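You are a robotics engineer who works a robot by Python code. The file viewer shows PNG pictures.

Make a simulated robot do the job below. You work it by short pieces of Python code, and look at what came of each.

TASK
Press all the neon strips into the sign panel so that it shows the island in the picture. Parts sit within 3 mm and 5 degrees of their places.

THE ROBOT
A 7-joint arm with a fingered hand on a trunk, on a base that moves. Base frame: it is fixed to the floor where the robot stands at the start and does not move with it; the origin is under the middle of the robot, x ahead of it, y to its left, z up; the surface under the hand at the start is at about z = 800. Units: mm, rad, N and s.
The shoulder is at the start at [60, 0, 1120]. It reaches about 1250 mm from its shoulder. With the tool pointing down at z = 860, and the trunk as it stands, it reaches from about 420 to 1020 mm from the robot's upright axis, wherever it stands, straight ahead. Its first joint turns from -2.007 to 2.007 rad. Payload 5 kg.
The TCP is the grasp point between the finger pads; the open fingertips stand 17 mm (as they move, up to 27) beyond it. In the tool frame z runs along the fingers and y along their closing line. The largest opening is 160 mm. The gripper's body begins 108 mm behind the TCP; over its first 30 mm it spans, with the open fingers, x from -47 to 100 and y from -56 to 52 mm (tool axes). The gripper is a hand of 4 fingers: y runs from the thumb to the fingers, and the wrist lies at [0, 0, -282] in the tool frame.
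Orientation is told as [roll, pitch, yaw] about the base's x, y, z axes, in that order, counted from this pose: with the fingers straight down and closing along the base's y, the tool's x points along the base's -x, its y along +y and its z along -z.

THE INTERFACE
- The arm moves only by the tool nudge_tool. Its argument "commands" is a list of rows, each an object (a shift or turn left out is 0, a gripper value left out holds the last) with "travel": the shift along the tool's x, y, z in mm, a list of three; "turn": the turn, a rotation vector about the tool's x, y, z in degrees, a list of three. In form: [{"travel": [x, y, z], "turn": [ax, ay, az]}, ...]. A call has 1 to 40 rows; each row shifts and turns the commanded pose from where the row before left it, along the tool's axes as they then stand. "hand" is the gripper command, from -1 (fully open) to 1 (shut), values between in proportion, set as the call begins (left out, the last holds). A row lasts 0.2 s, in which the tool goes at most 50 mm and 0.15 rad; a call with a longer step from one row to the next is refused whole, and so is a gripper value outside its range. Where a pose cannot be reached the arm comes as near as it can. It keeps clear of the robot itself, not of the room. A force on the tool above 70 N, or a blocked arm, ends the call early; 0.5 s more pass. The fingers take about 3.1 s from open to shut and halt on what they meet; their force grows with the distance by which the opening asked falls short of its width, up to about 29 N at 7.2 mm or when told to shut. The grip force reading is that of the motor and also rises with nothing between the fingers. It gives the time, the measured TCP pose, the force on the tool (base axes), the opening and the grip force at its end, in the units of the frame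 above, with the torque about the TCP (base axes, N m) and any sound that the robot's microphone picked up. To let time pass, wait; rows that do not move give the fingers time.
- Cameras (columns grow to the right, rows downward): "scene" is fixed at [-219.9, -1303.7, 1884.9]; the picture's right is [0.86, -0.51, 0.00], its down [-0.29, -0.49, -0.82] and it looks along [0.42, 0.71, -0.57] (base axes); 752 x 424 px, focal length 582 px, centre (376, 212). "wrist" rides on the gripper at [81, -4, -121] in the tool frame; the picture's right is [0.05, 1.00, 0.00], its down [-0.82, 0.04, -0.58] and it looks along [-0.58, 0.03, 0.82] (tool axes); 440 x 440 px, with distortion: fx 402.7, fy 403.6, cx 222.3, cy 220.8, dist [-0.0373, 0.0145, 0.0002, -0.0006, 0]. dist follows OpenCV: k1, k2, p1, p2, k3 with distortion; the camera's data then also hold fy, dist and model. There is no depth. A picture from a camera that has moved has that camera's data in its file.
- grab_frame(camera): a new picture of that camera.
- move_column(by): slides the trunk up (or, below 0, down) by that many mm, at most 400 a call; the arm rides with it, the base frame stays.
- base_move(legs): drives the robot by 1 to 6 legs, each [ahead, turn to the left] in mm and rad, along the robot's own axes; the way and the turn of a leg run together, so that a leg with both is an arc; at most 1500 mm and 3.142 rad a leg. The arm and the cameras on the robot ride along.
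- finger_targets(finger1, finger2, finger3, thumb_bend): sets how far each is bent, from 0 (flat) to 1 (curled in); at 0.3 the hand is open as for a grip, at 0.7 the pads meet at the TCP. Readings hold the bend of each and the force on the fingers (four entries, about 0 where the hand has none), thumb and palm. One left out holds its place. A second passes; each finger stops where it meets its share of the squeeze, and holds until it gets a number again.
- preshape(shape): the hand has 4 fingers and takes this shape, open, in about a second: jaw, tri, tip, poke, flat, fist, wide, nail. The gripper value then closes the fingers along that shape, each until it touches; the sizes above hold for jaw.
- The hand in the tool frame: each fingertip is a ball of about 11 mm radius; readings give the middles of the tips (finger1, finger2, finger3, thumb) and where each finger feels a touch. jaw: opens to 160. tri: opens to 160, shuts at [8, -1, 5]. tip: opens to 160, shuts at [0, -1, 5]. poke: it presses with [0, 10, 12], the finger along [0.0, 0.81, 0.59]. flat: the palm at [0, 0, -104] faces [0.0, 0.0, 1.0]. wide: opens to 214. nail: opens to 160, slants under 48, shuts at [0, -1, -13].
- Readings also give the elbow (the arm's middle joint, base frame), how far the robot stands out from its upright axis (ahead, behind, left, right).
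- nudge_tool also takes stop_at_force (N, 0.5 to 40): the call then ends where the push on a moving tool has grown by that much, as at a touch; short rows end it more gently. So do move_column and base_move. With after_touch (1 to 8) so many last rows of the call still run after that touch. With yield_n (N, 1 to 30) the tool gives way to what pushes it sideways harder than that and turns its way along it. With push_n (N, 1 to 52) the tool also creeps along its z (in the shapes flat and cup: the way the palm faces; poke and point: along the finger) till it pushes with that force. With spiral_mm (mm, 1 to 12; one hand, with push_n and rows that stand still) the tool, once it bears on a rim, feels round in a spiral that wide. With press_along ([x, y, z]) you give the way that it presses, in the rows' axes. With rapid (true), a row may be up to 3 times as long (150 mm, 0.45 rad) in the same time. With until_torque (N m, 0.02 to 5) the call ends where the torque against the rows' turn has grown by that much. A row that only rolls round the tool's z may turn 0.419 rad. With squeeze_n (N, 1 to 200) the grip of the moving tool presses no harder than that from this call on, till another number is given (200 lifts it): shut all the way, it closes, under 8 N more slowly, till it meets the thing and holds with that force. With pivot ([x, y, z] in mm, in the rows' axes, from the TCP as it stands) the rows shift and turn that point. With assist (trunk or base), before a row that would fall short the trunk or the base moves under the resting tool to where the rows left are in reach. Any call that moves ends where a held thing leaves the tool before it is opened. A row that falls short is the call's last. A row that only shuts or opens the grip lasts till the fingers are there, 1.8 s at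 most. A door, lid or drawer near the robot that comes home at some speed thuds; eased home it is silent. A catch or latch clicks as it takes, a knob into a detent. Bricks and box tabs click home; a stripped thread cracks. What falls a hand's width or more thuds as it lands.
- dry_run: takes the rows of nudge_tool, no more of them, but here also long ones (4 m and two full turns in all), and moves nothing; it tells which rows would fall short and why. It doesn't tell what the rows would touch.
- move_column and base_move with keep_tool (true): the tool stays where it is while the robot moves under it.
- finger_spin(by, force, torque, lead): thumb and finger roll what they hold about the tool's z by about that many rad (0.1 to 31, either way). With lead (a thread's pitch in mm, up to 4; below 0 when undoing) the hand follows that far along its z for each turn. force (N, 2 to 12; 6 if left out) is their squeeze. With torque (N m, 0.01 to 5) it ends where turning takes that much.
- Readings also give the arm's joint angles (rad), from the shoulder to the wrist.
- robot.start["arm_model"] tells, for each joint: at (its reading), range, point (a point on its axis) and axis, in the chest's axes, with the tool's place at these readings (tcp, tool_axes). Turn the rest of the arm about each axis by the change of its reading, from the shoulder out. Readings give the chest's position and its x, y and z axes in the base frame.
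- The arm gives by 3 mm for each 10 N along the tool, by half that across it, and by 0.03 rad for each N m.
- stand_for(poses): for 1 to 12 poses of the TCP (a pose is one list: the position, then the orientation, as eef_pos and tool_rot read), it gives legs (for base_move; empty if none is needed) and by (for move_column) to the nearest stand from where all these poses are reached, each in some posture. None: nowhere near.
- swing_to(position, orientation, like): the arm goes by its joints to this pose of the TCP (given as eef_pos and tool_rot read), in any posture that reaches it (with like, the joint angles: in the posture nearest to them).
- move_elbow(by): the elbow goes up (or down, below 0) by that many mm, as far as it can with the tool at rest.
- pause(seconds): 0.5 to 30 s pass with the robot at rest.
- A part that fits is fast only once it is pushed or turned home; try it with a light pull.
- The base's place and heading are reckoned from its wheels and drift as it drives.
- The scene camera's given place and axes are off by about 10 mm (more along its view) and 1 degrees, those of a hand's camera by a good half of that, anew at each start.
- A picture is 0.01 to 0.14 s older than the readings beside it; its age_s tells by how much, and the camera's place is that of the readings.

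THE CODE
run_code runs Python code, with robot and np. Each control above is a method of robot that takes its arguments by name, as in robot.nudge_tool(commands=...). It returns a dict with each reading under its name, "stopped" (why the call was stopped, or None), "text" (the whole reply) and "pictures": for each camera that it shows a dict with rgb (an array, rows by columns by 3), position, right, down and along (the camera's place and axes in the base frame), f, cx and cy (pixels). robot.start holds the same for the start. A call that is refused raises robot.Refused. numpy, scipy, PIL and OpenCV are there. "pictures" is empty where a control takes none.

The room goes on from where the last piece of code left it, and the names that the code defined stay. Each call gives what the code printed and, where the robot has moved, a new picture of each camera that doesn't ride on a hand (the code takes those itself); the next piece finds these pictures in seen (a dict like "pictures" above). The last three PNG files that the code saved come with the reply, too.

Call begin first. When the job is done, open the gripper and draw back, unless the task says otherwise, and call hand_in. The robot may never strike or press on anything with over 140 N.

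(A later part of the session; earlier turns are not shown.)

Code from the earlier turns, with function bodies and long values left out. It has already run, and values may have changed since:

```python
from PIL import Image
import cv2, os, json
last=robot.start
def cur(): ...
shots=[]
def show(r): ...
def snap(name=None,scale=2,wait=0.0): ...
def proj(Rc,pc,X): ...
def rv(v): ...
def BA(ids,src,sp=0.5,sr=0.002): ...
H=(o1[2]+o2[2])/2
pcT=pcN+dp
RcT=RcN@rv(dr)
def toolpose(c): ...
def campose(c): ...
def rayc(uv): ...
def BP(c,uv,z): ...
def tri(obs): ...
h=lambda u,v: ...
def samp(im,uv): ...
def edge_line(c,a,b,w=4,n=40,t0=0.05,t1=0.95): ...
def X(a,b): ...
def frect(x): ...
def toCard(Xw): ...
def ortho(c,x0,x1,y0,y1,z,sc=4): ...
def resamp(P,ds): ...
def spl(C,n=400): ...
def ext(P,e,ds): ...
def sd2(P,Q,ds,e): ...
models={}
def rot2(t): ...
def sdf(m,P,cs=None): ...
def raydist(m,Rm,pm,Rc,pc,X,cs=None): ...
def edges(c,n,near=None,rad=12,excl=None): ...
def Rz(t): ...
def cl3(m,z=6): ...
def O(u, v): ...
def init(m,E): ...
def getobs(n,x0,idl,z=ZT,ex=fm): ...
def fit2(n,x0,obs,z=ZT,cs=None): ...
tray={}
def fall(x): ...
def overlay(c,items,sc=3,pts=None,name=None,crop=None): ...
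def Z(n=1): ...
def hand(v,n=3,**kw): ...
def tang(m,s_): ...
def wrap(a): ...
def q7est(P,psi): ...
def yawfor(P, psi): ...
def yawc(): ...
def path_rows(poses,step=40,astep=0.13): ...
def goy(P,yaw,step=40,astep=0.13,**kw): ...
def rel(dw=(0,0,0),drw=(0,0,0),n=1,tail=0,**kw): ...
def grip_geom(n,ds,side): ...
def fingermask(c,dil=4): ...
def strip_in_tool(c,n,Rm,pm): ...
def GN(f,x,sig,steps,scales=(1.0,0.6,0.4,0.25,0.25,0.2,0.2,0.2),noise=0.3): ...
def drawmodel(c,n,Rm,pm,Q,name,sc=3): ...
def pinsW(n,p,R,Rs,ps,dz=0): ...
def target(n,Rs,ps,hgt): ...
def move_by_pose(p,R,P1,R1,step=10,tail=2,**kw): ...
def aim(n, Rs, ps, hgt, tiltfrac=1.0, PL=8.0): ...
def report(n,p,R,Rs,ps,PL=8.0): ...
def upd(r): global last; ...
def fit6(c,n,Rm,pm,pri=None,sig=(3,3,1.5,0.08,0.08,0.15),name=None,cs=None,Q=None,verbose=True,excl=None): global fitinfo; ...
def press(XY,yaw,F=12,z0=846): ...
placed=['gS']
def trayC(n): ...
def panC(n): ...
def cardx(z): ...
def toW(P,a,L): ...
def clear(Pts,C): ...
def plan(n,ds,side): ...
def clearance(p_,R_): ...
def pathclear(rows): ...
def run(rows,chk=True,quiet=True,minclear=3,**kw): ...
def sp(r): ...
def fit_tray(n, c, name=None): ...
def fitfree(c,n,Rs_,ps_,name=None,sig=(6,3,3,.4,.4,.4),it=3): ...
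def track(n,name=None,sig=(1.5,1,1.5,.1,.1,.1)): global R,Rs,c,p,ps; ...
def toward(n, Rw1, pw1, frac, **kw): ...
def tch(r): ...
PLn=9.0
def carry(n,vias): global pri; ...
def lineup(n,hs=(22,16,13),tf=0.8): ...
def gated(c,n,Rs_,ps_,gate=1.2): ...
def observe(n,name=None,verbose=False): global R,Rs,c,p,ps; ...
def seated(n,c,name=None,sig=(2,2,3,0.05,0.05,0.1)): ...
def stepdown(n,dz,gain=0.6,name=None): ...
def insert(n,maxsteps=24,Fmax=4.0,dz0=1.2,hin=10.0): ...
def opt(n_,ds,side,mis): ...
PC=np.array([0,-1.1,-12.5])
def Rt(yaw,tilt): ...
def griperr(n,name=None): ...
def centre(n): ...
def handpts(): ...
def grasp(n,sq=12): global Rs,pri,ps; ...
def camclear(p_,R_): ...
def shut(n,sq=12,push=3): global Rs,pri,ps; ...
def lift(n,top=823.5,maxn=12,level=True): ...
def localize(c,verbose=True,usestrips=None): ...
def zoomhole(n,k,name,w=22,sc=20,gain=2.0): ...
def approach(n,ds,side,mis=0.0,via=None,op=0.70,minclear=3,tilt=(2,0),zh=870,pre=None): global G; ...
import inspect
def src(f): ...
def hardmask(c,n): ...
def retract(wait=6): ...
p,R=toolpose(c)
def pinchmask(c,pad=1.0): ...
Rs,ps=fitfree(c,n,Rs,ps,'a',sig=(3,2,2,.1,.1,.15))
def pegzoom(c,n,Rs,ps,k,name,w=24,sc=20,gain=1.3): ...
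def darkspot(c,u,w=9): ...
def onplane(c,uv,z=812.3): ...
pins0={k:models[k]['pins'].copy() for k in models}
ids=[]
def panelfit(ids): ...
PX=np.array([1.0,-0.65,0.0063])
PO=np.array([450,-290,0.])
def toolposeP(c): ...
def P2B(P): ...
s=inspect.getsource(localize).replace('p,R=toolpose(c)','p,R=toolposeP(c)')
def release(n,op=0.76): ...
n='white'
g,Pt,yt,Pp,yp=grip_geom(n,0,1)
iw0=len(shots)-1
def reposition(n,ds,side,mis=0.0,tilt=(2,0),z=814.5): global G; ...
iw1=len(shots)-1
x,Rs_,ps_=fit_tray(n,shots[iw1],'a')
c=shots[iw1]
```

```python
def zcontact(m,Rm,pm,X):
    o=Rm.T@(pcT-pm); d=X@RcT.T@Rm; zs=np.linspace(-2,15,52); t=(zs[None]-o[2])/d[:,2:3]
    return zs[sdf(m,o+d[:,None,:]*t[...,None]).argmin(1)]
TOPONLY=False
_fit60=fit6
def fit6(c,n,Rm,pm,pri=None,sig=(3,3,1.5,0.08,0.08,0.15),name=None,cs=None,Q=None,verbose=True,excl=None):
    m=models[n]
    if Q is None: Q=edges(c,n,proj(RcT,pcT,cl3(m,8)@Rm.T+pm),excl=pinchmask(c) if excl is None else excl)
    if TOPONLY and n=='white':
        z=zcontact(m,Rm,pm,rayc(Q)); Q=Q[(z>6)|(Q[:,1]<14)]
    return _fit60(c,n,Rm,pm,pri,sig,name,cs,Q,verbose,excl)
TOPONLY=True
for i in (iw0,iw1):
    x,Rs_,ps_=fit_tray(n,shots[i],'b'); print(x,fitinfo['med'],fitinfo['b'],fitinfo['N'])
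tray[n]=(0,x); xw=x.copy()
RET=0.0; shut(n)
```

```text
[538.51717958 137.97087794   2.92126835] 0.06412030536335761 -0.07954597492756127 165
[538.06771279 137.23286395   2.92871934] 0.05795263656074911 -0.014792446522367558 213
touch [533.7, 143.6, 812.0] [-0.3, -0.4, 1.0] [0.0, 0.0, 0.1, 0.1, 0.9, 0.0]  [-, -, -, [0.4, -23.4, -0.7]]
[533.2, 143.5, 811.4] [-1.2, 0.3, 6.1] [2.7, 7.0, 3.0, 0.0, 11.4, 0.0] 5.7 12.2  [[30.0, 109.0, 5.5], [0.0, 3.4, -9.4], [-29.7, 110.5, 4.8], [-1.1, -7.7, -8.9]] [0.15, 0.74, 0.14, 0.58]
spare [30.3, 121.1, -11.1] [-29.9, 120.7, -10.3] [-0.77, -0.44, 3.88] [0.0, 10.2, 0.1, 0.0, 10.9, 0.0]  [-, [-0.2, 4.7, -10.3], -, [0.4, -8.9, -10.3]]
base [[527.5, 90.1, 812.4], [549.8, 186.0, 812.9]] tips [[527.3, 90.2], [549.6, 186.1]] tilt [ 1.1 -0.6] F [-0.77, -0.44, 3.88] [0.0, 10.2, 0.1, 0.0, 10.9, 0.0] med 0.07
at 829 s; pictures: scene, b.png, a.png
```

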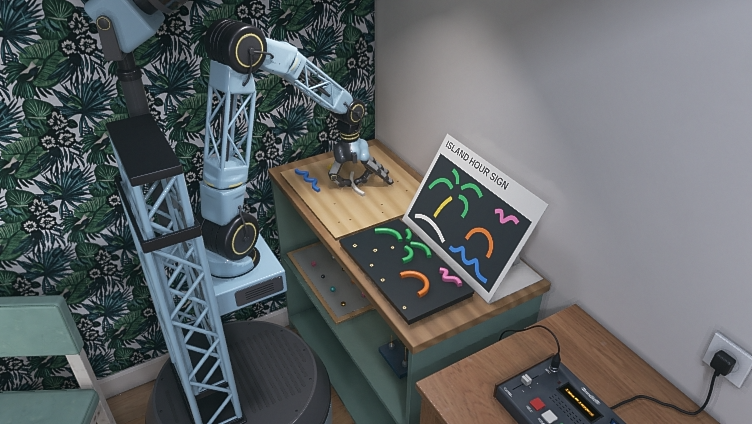

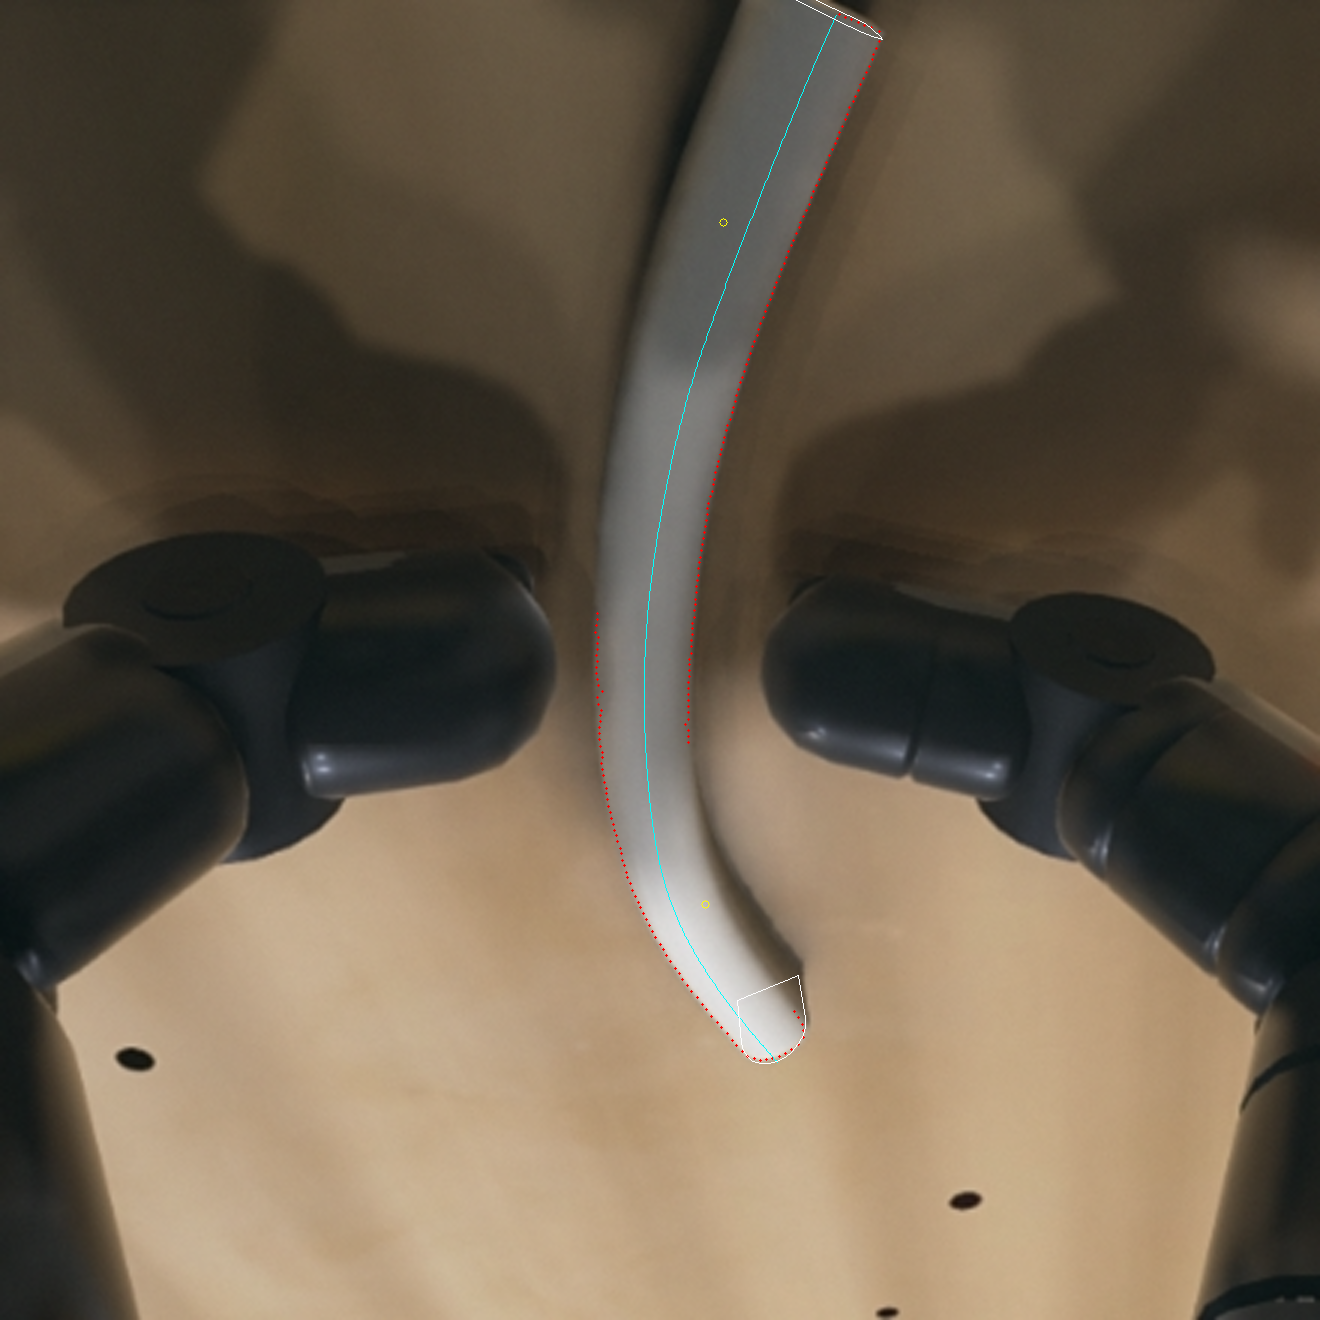

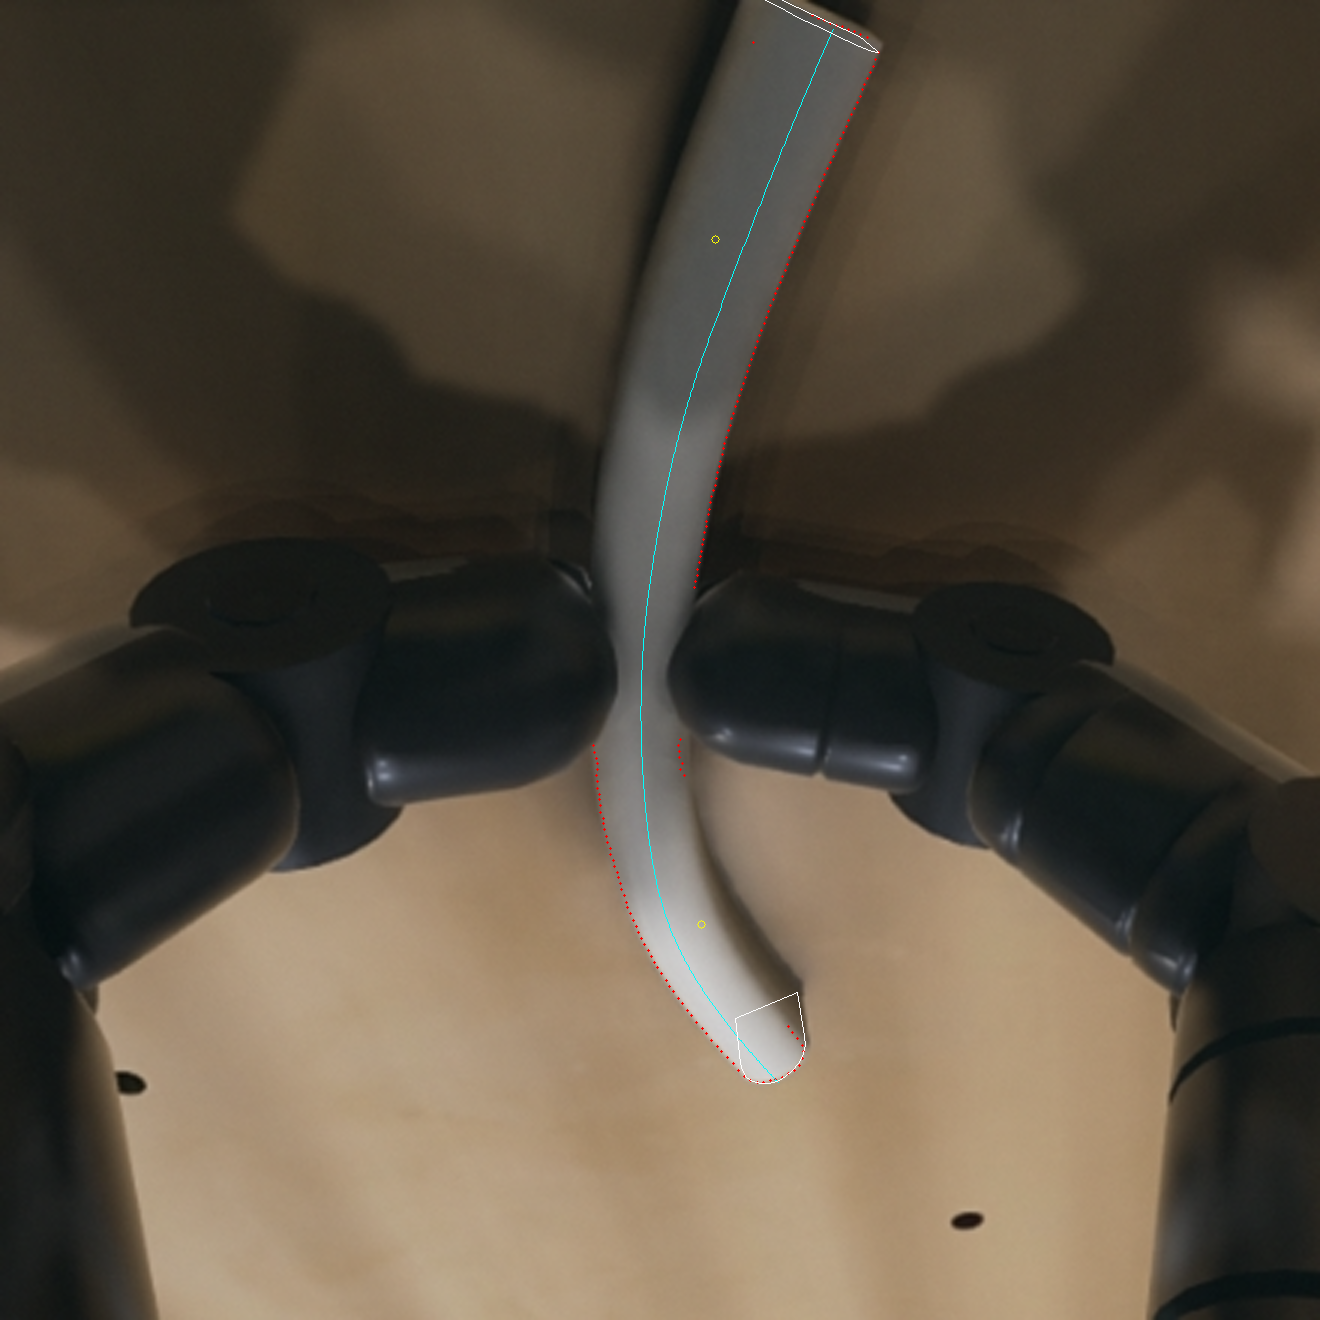

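```python
iw2=len(shots)-1; ok=lift(n); print(ok)
```

```text
base [[527.4, 90.4, 812.9], [549.8, 186.3, 813.8]] tips [[527.2, 90.5], [549.5, 186.4]] tilt [ 1.9 -1. ] F [-0.32, -0.64, 1.01] [0.0, 9.0, 0.1, 0.1, 8.8, 0.0] med 0.08 
base [[526.9, 90.2, 814.4], [549.5, 186.1, 815.8]] tips [[526.5, 90.4], [549.1, 186.3]] tilt [ 2.9 -1.5] F [-0.2, -0.19, -0.08] [0.0, 8.5, 0.0, 0.0, 8.4, 0.0] med 0.06 
base [[526.7, 90.5, 815.9], [549.2, 186.4, 815.6]] tips [[526.5, 90.6], [549.1, 186.4]] tilt [ 1.3 -0.1] F [-0.36, 0.14, 0.03] [0.0, 8.4, 0.1, 0.0, 8.2, 0.0] med 0.06 
base [[525.8, 89.9, 817.8], [547.9, 185.9, 818.4]] tips [[525.6, 90.0], [547.7, 186.0]] tilt [ 1.5 -0.7] F [0.02, 0.02, -0.06] [0.1, 8.4, 0.1, 0.0, 8.2, 0.1] med 0.06 
base [[526.6, 90.0, 819.6], [548.7, 186.0, 820.0]] tips [[526.6, 90.0], [548.6, 186.0]] tilt [ 0.5 -0.4] F [-0.1, -0.07, 0.03] [0.0, 8.3, 0.0, 0.0, 8.2, 0.0] med 0.06 
base [[526.5, 89.5, 819.4], [548.8, 185.4, 819.0]] tips [[526.2, 89.5], [548.6, 185.4]] tilt [ 1.7 -0.1] F [-0.03, -0.01, -0.04] [0.0, 8.4, 0.0, 0.1, 8.2, 0.0] med 0.04 
base [[526.9, 88.3, 822.3], [549.3, 184.2, 821.7]] tips [[526.6, 88.3], [549.0, 184.2]] tilt [ 1.9 -0.1] F [0.07, 0.01, -0.21] [0.1, 8.4, 0.0, 0.1, 8.2, 0.1] med 0.04 
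base [[527.7, 88.7, 824.1], [550.2, 184.6, 823.6]] tips [[527.4, 88.7], [549.9, 184.6]] tilt [ 2.  -0.1] F [0.08, 0.3, 0.02] [0.0, 8.5, 0.0, 0.0, 8.1, 0.1] med 0.05 
True
at 839 s; pictures: scene, a.png
```

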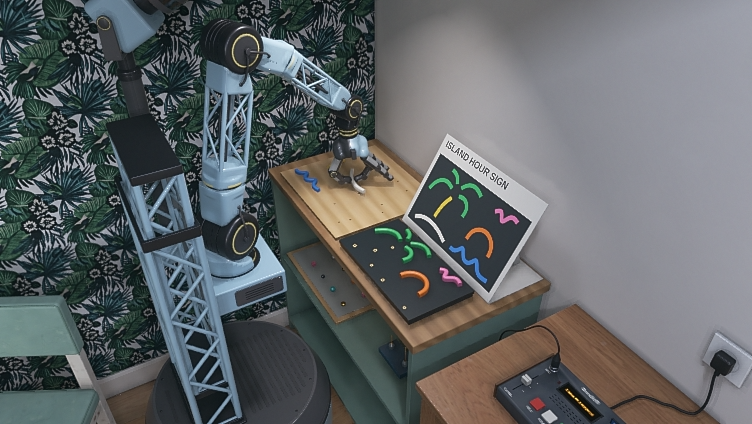

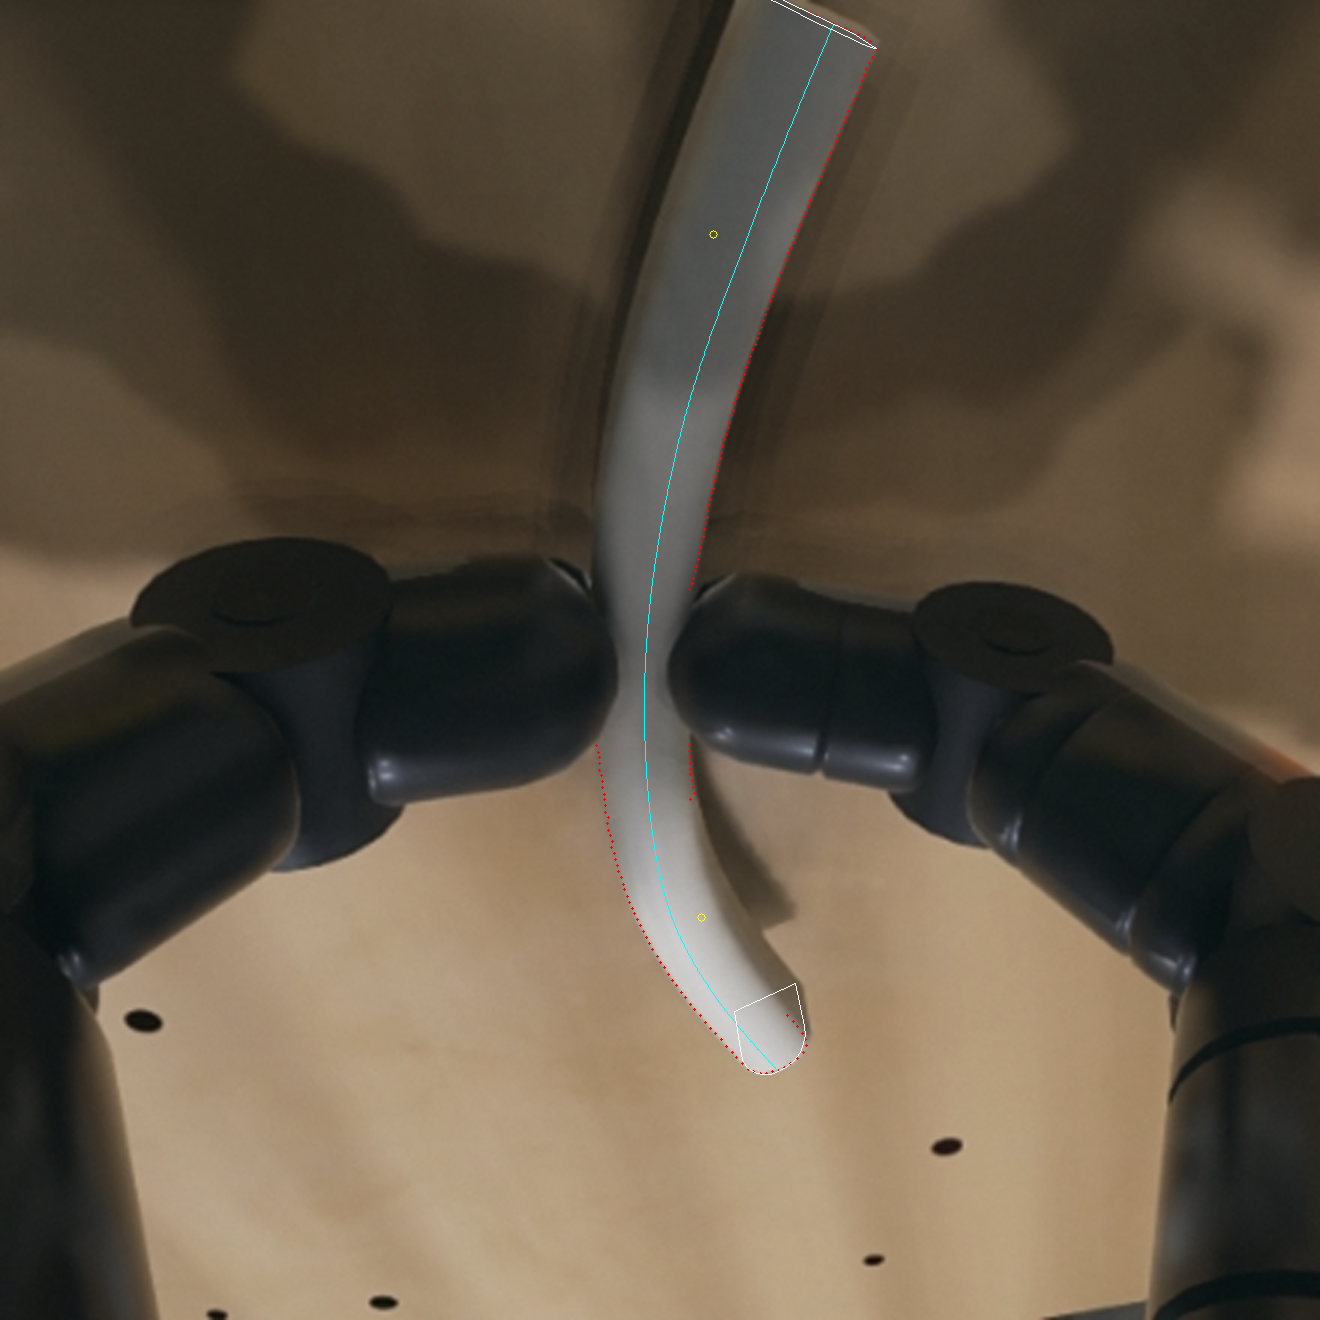

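```python
rel((0,0,14),n=3); _,R_=cur(); rel(-R_[:,1]*20*[1,1,0]+[0,0,-2],n=3,tail=3); iw3=snap('w'); track(n,'a')
```

```text
base [[509.1, 95.7, 836.7], [531.2, 191.6, 836.8]] tips [[509.1, 95.7], [531.3, 191.7]] tilt [-0.1 -0.1] F [-0.17, -0.17, -0.34] [0.1, 8.3, 0.1, 0.0, 8.1, 0.0] med 0.05
at 841 s; pictures: scene, w.png, a.png
```

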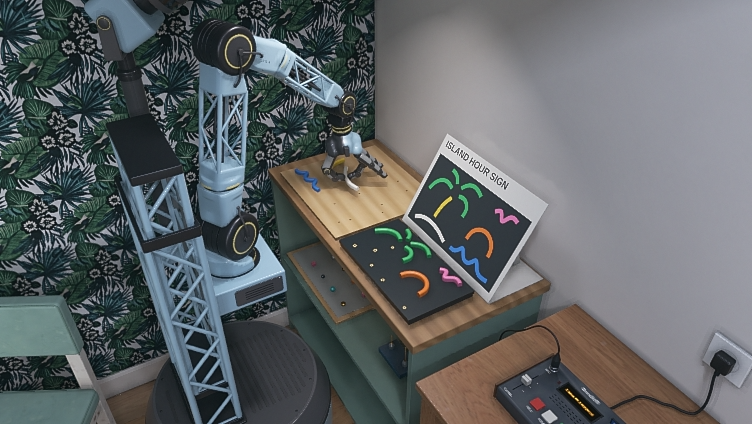

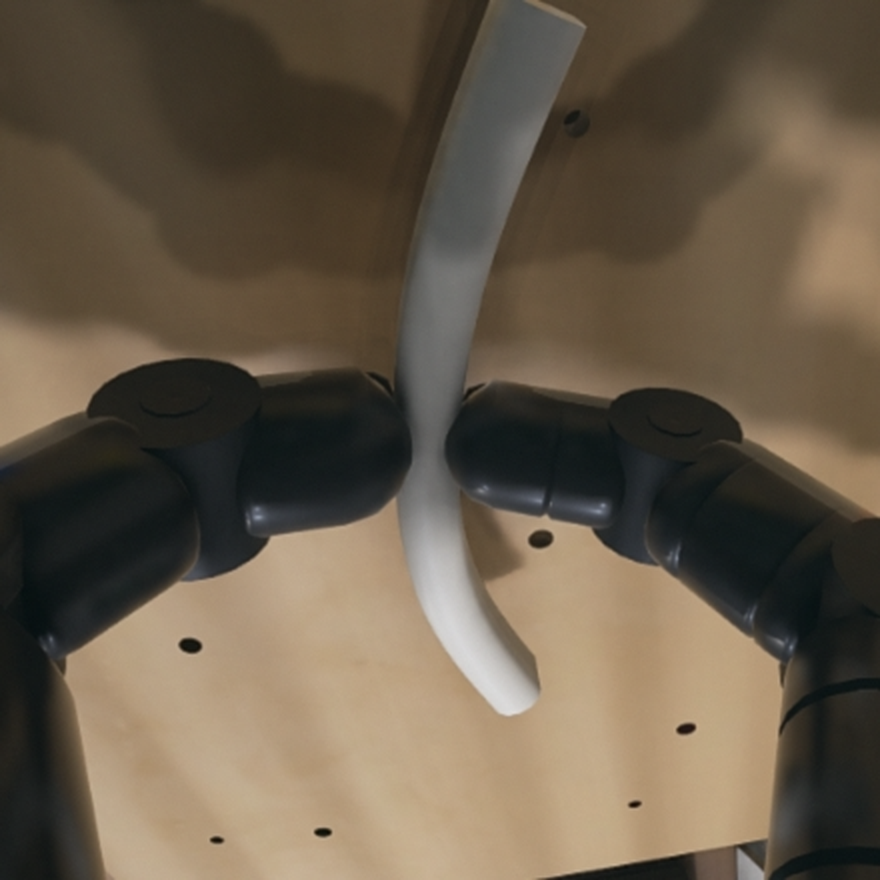

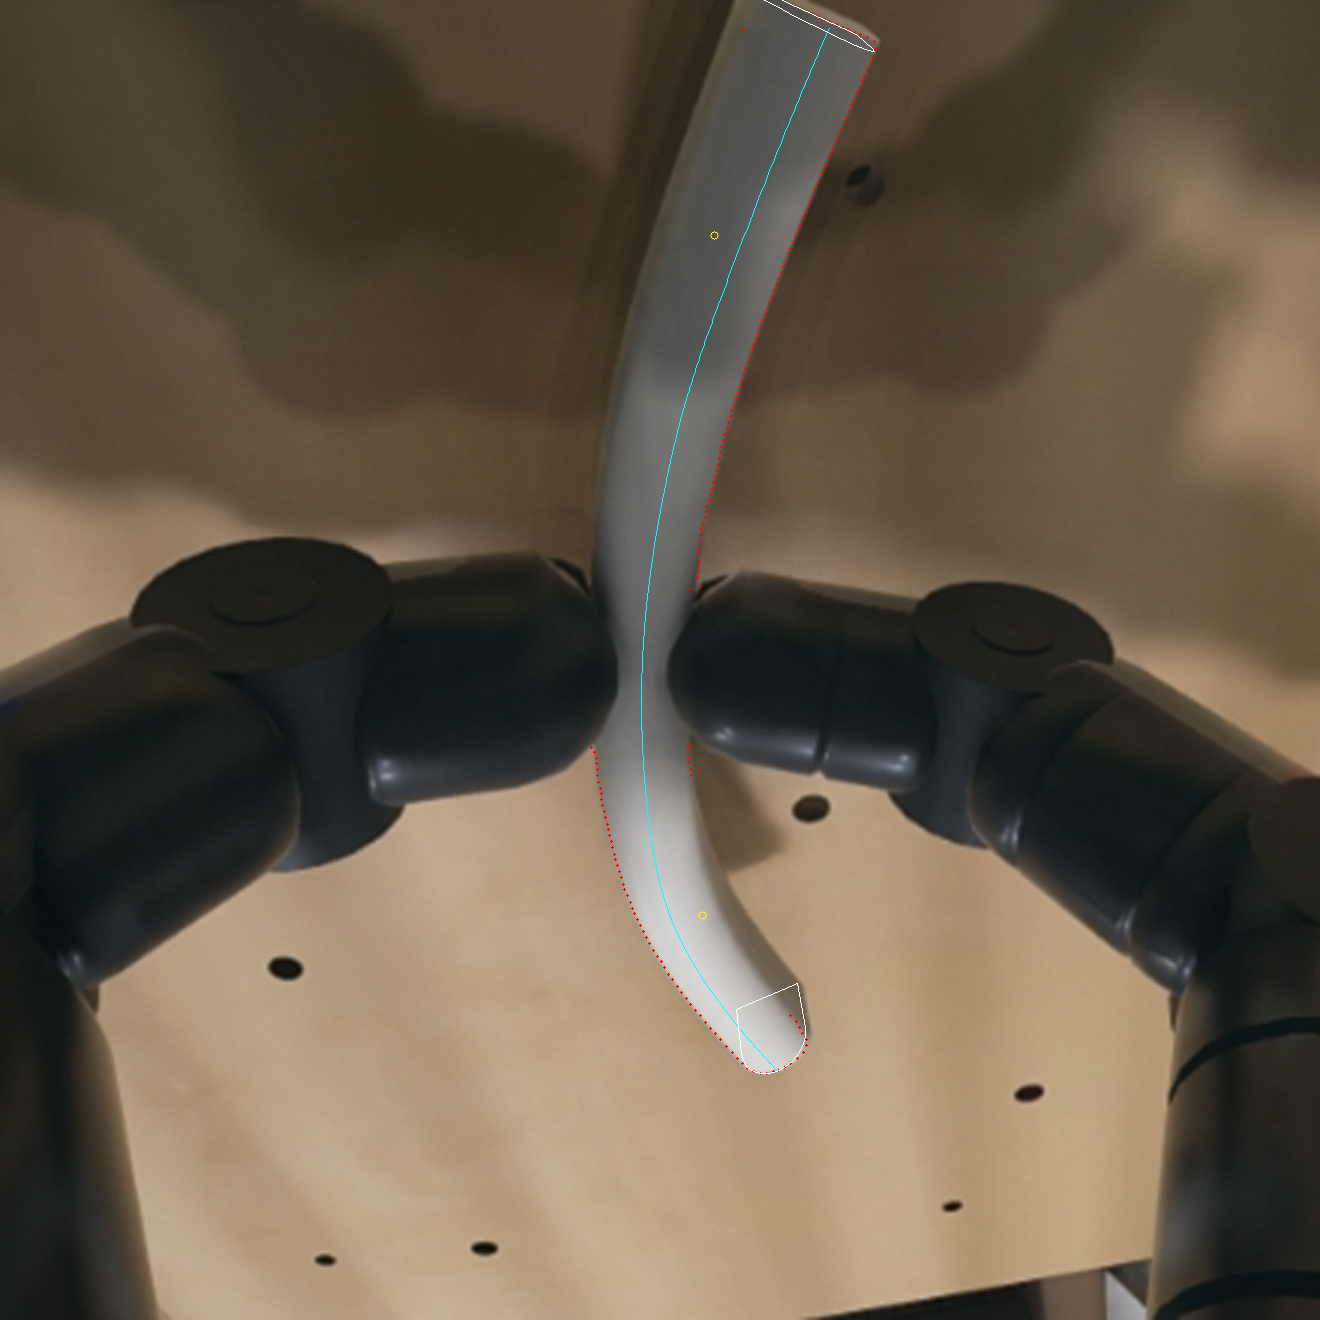

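```python
cA=shots[iw1]; cB=shots[iw3]
uA=[darkspot(cA,np.array(u)/3,w)[0] for u,w in [((135,1058),10),((965,1200),9)]]
uB=[darkspot(cB,np.array(u)/3,8)[0] for u in [(286,968),(1029,1093),(811,808)]]+[np.array([865,186])/3-0.33]
A_,B_=onplane(cA,uA),onplane(cB,uB); print(A_.round(2),B_.round(2)); off=(B_[:2]-A_).mean(0); print('holes in A',(B_[2:]-off).round(2),np.linalg.norm(B_[2]-B_[3]),np.linalg.norm(H[3]-H[2]))
pw=xw[:2]+models[n]['pins']@rot2(xw[2]).T; print('model',pw.round(2),'diff tool',(np.c_[B_[2:]-off-pw,[0,0]]@R).round(2))
OFF=np.zeros(3); pri=(Rs,ps); print(np.degrees(Rs[:,2]))
rel((0,0,60),n=4)
for P,yw in (((490,50,902),-2.2),((450,-60,902),-4.2),((400,-170,900),-4.7)): goy(P,yw,step=25,astep=0.1)
P1,R1=aim(n,Rs,ps,40,0.0,PLn); yw=G['yp']+wrap(np.arctan2(-R1[0,1],R1[1,1])-G['yp']); goy(P2B(P1)+[0,0,15],yw+PX[2]); goy(P2B(P1),yw+PX[2],step=10,quiet=False); rel(tail=3); c=shots[snap('w')]
```

```text
[[429.43  78.68]
 [557.6   -1.3 ]] [[430.26  77.36]
 [559.49  -3.05]
 [528.02  89.1 ]
 [550.5  185.53]]
holes in A [[526.66  90.64]
 [549.14 187.07]] 99.01614074773398 98.48246279651721
model [[526.73  89.32]
 [549.41 185.15]] diff tool [[ 1.25 -0.43 -0.03]
 [ 1.77 -0.78 -0.05]]
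[ -0.292833     3.32419671 -57.19851672]
t 852.1 pos [384.0, -207.1, 863.7] rot [0.0, 0.001, 1.507] F [0.5, -0.4, -0.4] T [-0.03, -0.01, 0.0] gap 126.0 ff 7.6 stop None
  clear {'wall': 316.0, 'lwall': 541.2, 'card': 158.1} q7 2.698
at 853 s; pictures: scene, w.png
```

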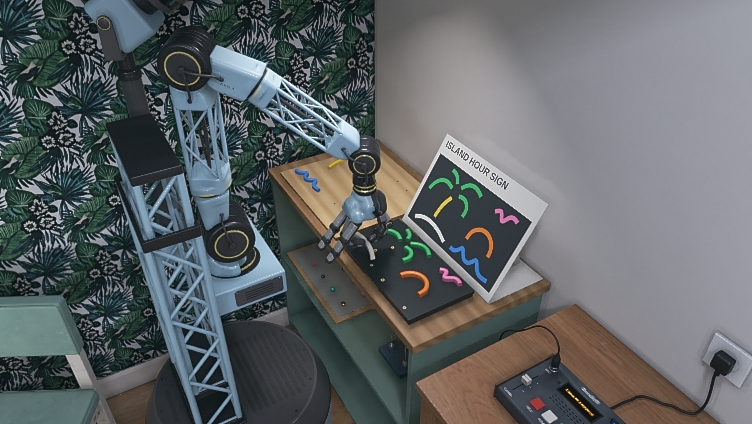

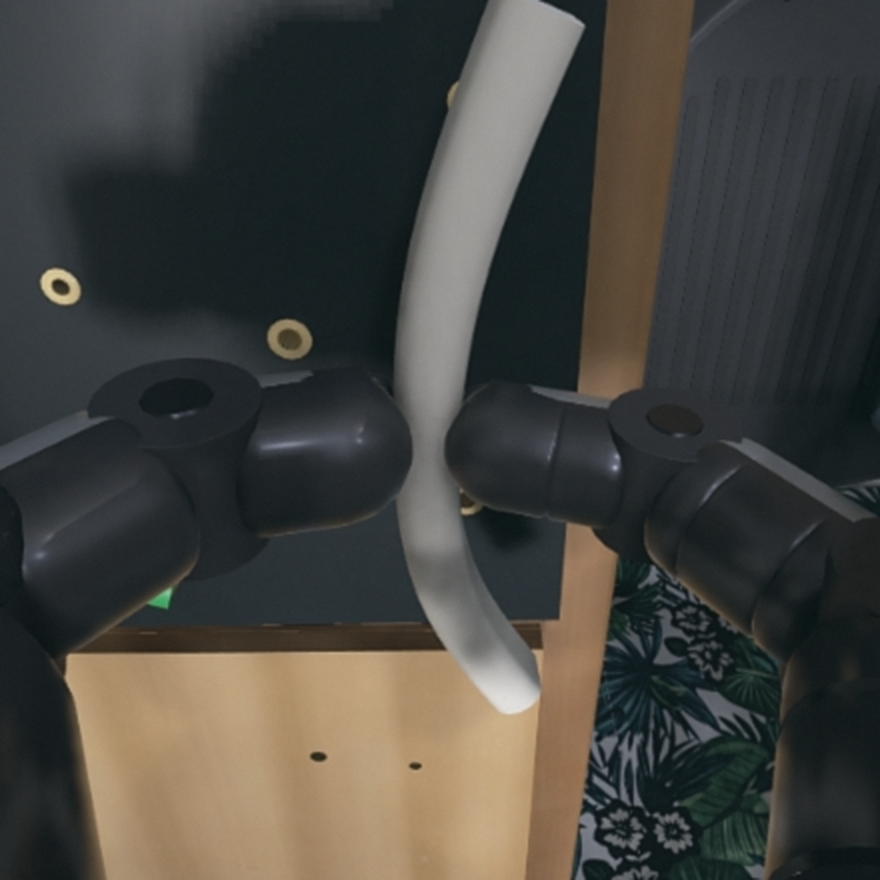

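```python
def bundle(n,obs,stripshots,x0,pegids,names):
    # obs: {shot: {name: uv}}
    m=models[n]; sh=list(obs); P0={}
    for i in sh:
        for k,u in obs[i].items(): P0.setdefault(k,[]).append(onplane(shots[i],u)[0])
    ks=list(P0); P0=np.array([np.mean(P0[k],0) for k in ks]); Xs={}
    for i in stripshots:
        cc=shots[i]; Rs_,ps_=strip_in_tool(cc,n,Rz(x0[2]),np.r_[x0[:2],812.3]); _,Rs_,ps_=fit_tray(n,cc); Q=gated(cc,n,Rs_,ps_,0.7)
        if n=='white': Q=Q[(zcontact(m,Rs_,ps_,rayc(Q))>6)&(Q[:,1]>20)]
        Xs[i]=rayc(Q)
    sp=np.linalg.norm(np.diff(H[list(m['holes'])],axis=0)); ns=len(sh)
    def f(x):
        out=[]; Pk=P0+x[4+6*ns:].reshape(-1,2); xs=x0+x[:3]
        for j,i in enumerate(sh):
            e=x[4+6*j:10+6*j]; p_,R_=toolpose(shots[i]); p_=p_+e[:3]; R_=rv(e[3:])@R_; Rc,pc=R_@RcT,p_+R_@pcT
            kk=[ks.index(k) for k in obs[i]]; out.append((proj(Rc,pc,np.c_[Pk[kk],np.full(len(kk),812.3)])-np.array(list(obs[i].values()))).ravel())
            if i in Xs: out.append(0.8*(raydist(m,Rz(xs[2]),np.r_[xs[:2],812.3],Rc,pc,Xs[i])-x[3]))
        out.append([3*(np.linalg.norm(Pk[ks.index(pegids[0])]-Pk[ks.index(pegids[1])])-sp)])
        return np.concatenate(out)
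    sig=[3,3,.1,.1]+[.6,.6,.6,.0015,.0015,.002]*ns+[5]*(2*len(ks)); st=[.1,.1,.002,.05]+[.1,.1,.1,.001,.001,.001]*ns+[.1]*(2*len(ks))
    x,res,sd=GN(f,np.zeros(len(sig)),sig,st,scales=(5,2,1,.5,.4),noise=0.2)
    Pk=P0+x[4+6*ns:].reshape(-1,2); xs=x0+x[:3]; pg=(Pk[[ks.index(k) for k in pegids]]-xs[:2])@rot2(xs[2])
    print('rms',np.sqrt(np.mean(res**2)).round(2),'bias',x[3].round(2),'xs',xs.round(3),'pegs',pg.round(2).tolist(),'model',m['pins'].round(2).tolist()); print(x[4:4+6*ns].reshape(-1,6).round(4))
    return pg
def ds_(i,d,w=7): return {k:darkspot(shots[i],np.array(u)/3,w)[0] for k,u in d.items()}
obs={iw0:ds_(iw0,dict(a=(909,977),b=(838,1089),c=(403,1092),d=(257,1091))),
     iw0+1:ds_(iw0+1,dict(a=(891,962),b=(826,1077),c=(391,1098),d=(244,1103))),
     iw1:ds_(iw1,dict(e=(135,1058),a=(965,1200)),9),
     iw3:ds_(iw3,dict(e=(286,968),a=(1029,1093),b=(952,1206),c=(484,1248),d=(325,1259),p0=(811,808)),8)}
obs[iw3]['p1']=np.array([865,186])/3-0.33
pg=bundle(n,obs,[iw0,iw0+1,iw1],xw,['p0','p1'],None)
print('diff in tool',(np.c_[pg-models[n]['pins'],[0,0]]@Rs.T).round(2))
TOPONLY=False; observe(n,'a',verbose=True)
```

```text
rms 0.09 bias -0.03 xs [538.763 137.539   2.926] pegs [[1.16, 49.3], [-0.28, -49.2]] model [[0.96, 49.23], [-0.96, -49.23]]
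[[ 3.950e-01  2.101e-01  7.274e-01 -1.100e-03  2.000e-04  8.000e-04]
 [-6.280e-02 -7.100e-03 -6.016e-01  6.000e-04 -1.100e-03  2.000e-04]
 [ 5.478e-01 -1.796e-01  4.000e-01 -1.000e-03  2.000e-04  3.000e-04]
 [-8.685e-01 -4.810e-02 -4.987e-01 -4.000e-04  7.000e-04 -1.700e-03]]
diff in tool [[-0.08 -0.2  -0.01]
 [-0.08 -0.68 -0.04]]
loc [7, 4] [] rms 0.03 d [ 0.11 -0.55  0.32] [-0.2 -0.2 -0.6] b 0.0 p [ 383.25 -207.23  865.18]
white N 306 med 0.06 bias 0.23 d [ 0.89 -0.1  -1.1 ] [-0.7  0.8 -0.3] sd [0.16 0.04 0.27] [0.4 0.2 0. ] up [-0.018  0.046 -0.999] pins [[-53.2, 9.0, 0.0], [45.1, 3.6, -2.0]]
z 865.2 err [[0.2, -1.7], [0.4, -1.7]] h [39.7 41.8] tilt [-2.4  1.3] inh [ 0. -2.] F [-0.04, -0.08, -0.28] ff [0.0, 8.2, 0.0, 0.0, 8.0] rings 2 N 306 med 0.06 b 0.23
at 853 s; pictures: a.png
```

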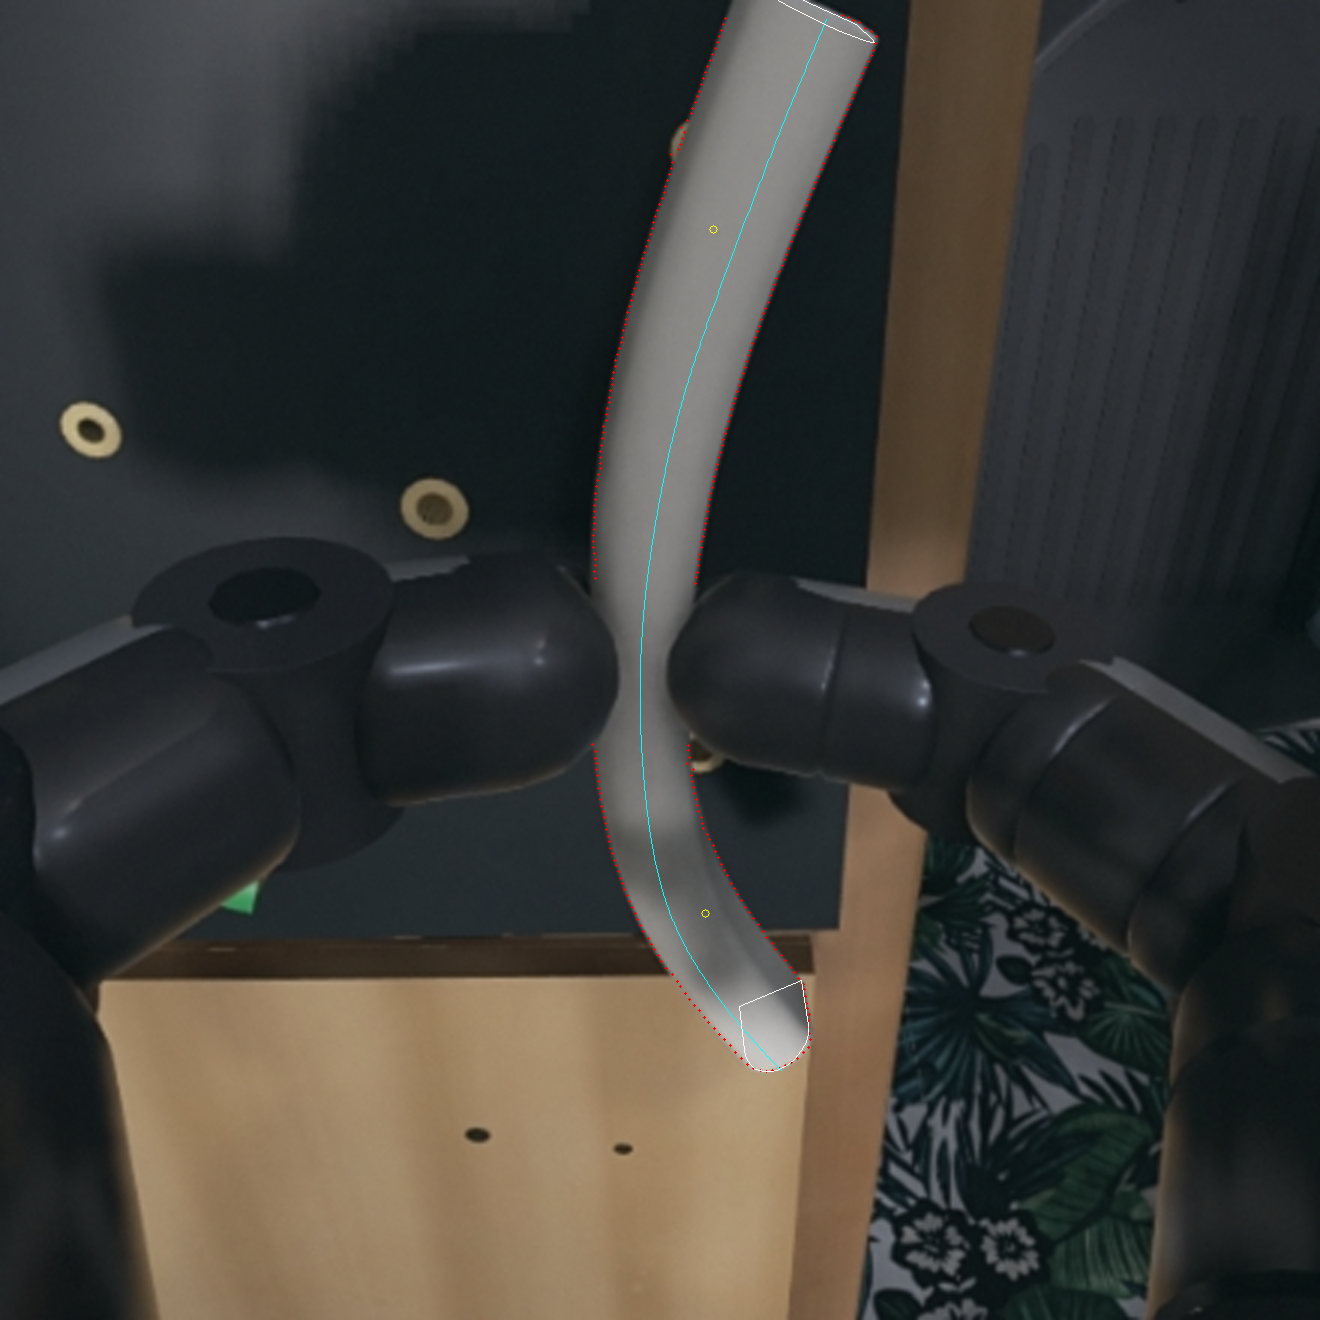

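```python
models[n]['pins']=(pins0[n]+pg)/2; pri=(Rs,ps)
lineup(n,tf=0.9)
```

```text
z 845.5 err [[-0.9, 1.1], [-0.5, 1.0]] h [21.7 21.5] tilt [ 0.1 -0.1] inh [-0.2 -2.2] F [-0.14, 0.17, -0.18] ff [0.1, 8.2, 0.0, 0.0, 8.0] rings 0 N 304 med 0.07 b 0.21 
z 840.9 err [[0.2, -0.7], [0.2, -0.7]] h [16.9 16.9] tilt [ 0.1 -0. ] inh [-0.1 -2. ] F [0.14, -0.14, -0.05] ff [0.0, 8.2, 0.1, 0.0, 8.0] rings 0 N 305 med 0.06 b 0.24 
z 836.7 err [[-0.9, -0.6], [-0.7, -0.7]] h [13.  13.3] tilt [0.4 0.2] inh [-0.4 -2.7] F [0.15, -0.42, -0.57] ff [0.0, 8.1, 0.0, 0.1, 8.2] rings 0 N 307 med 0.08 b 0.19
at 857 s; pictures: scene, a.png
```

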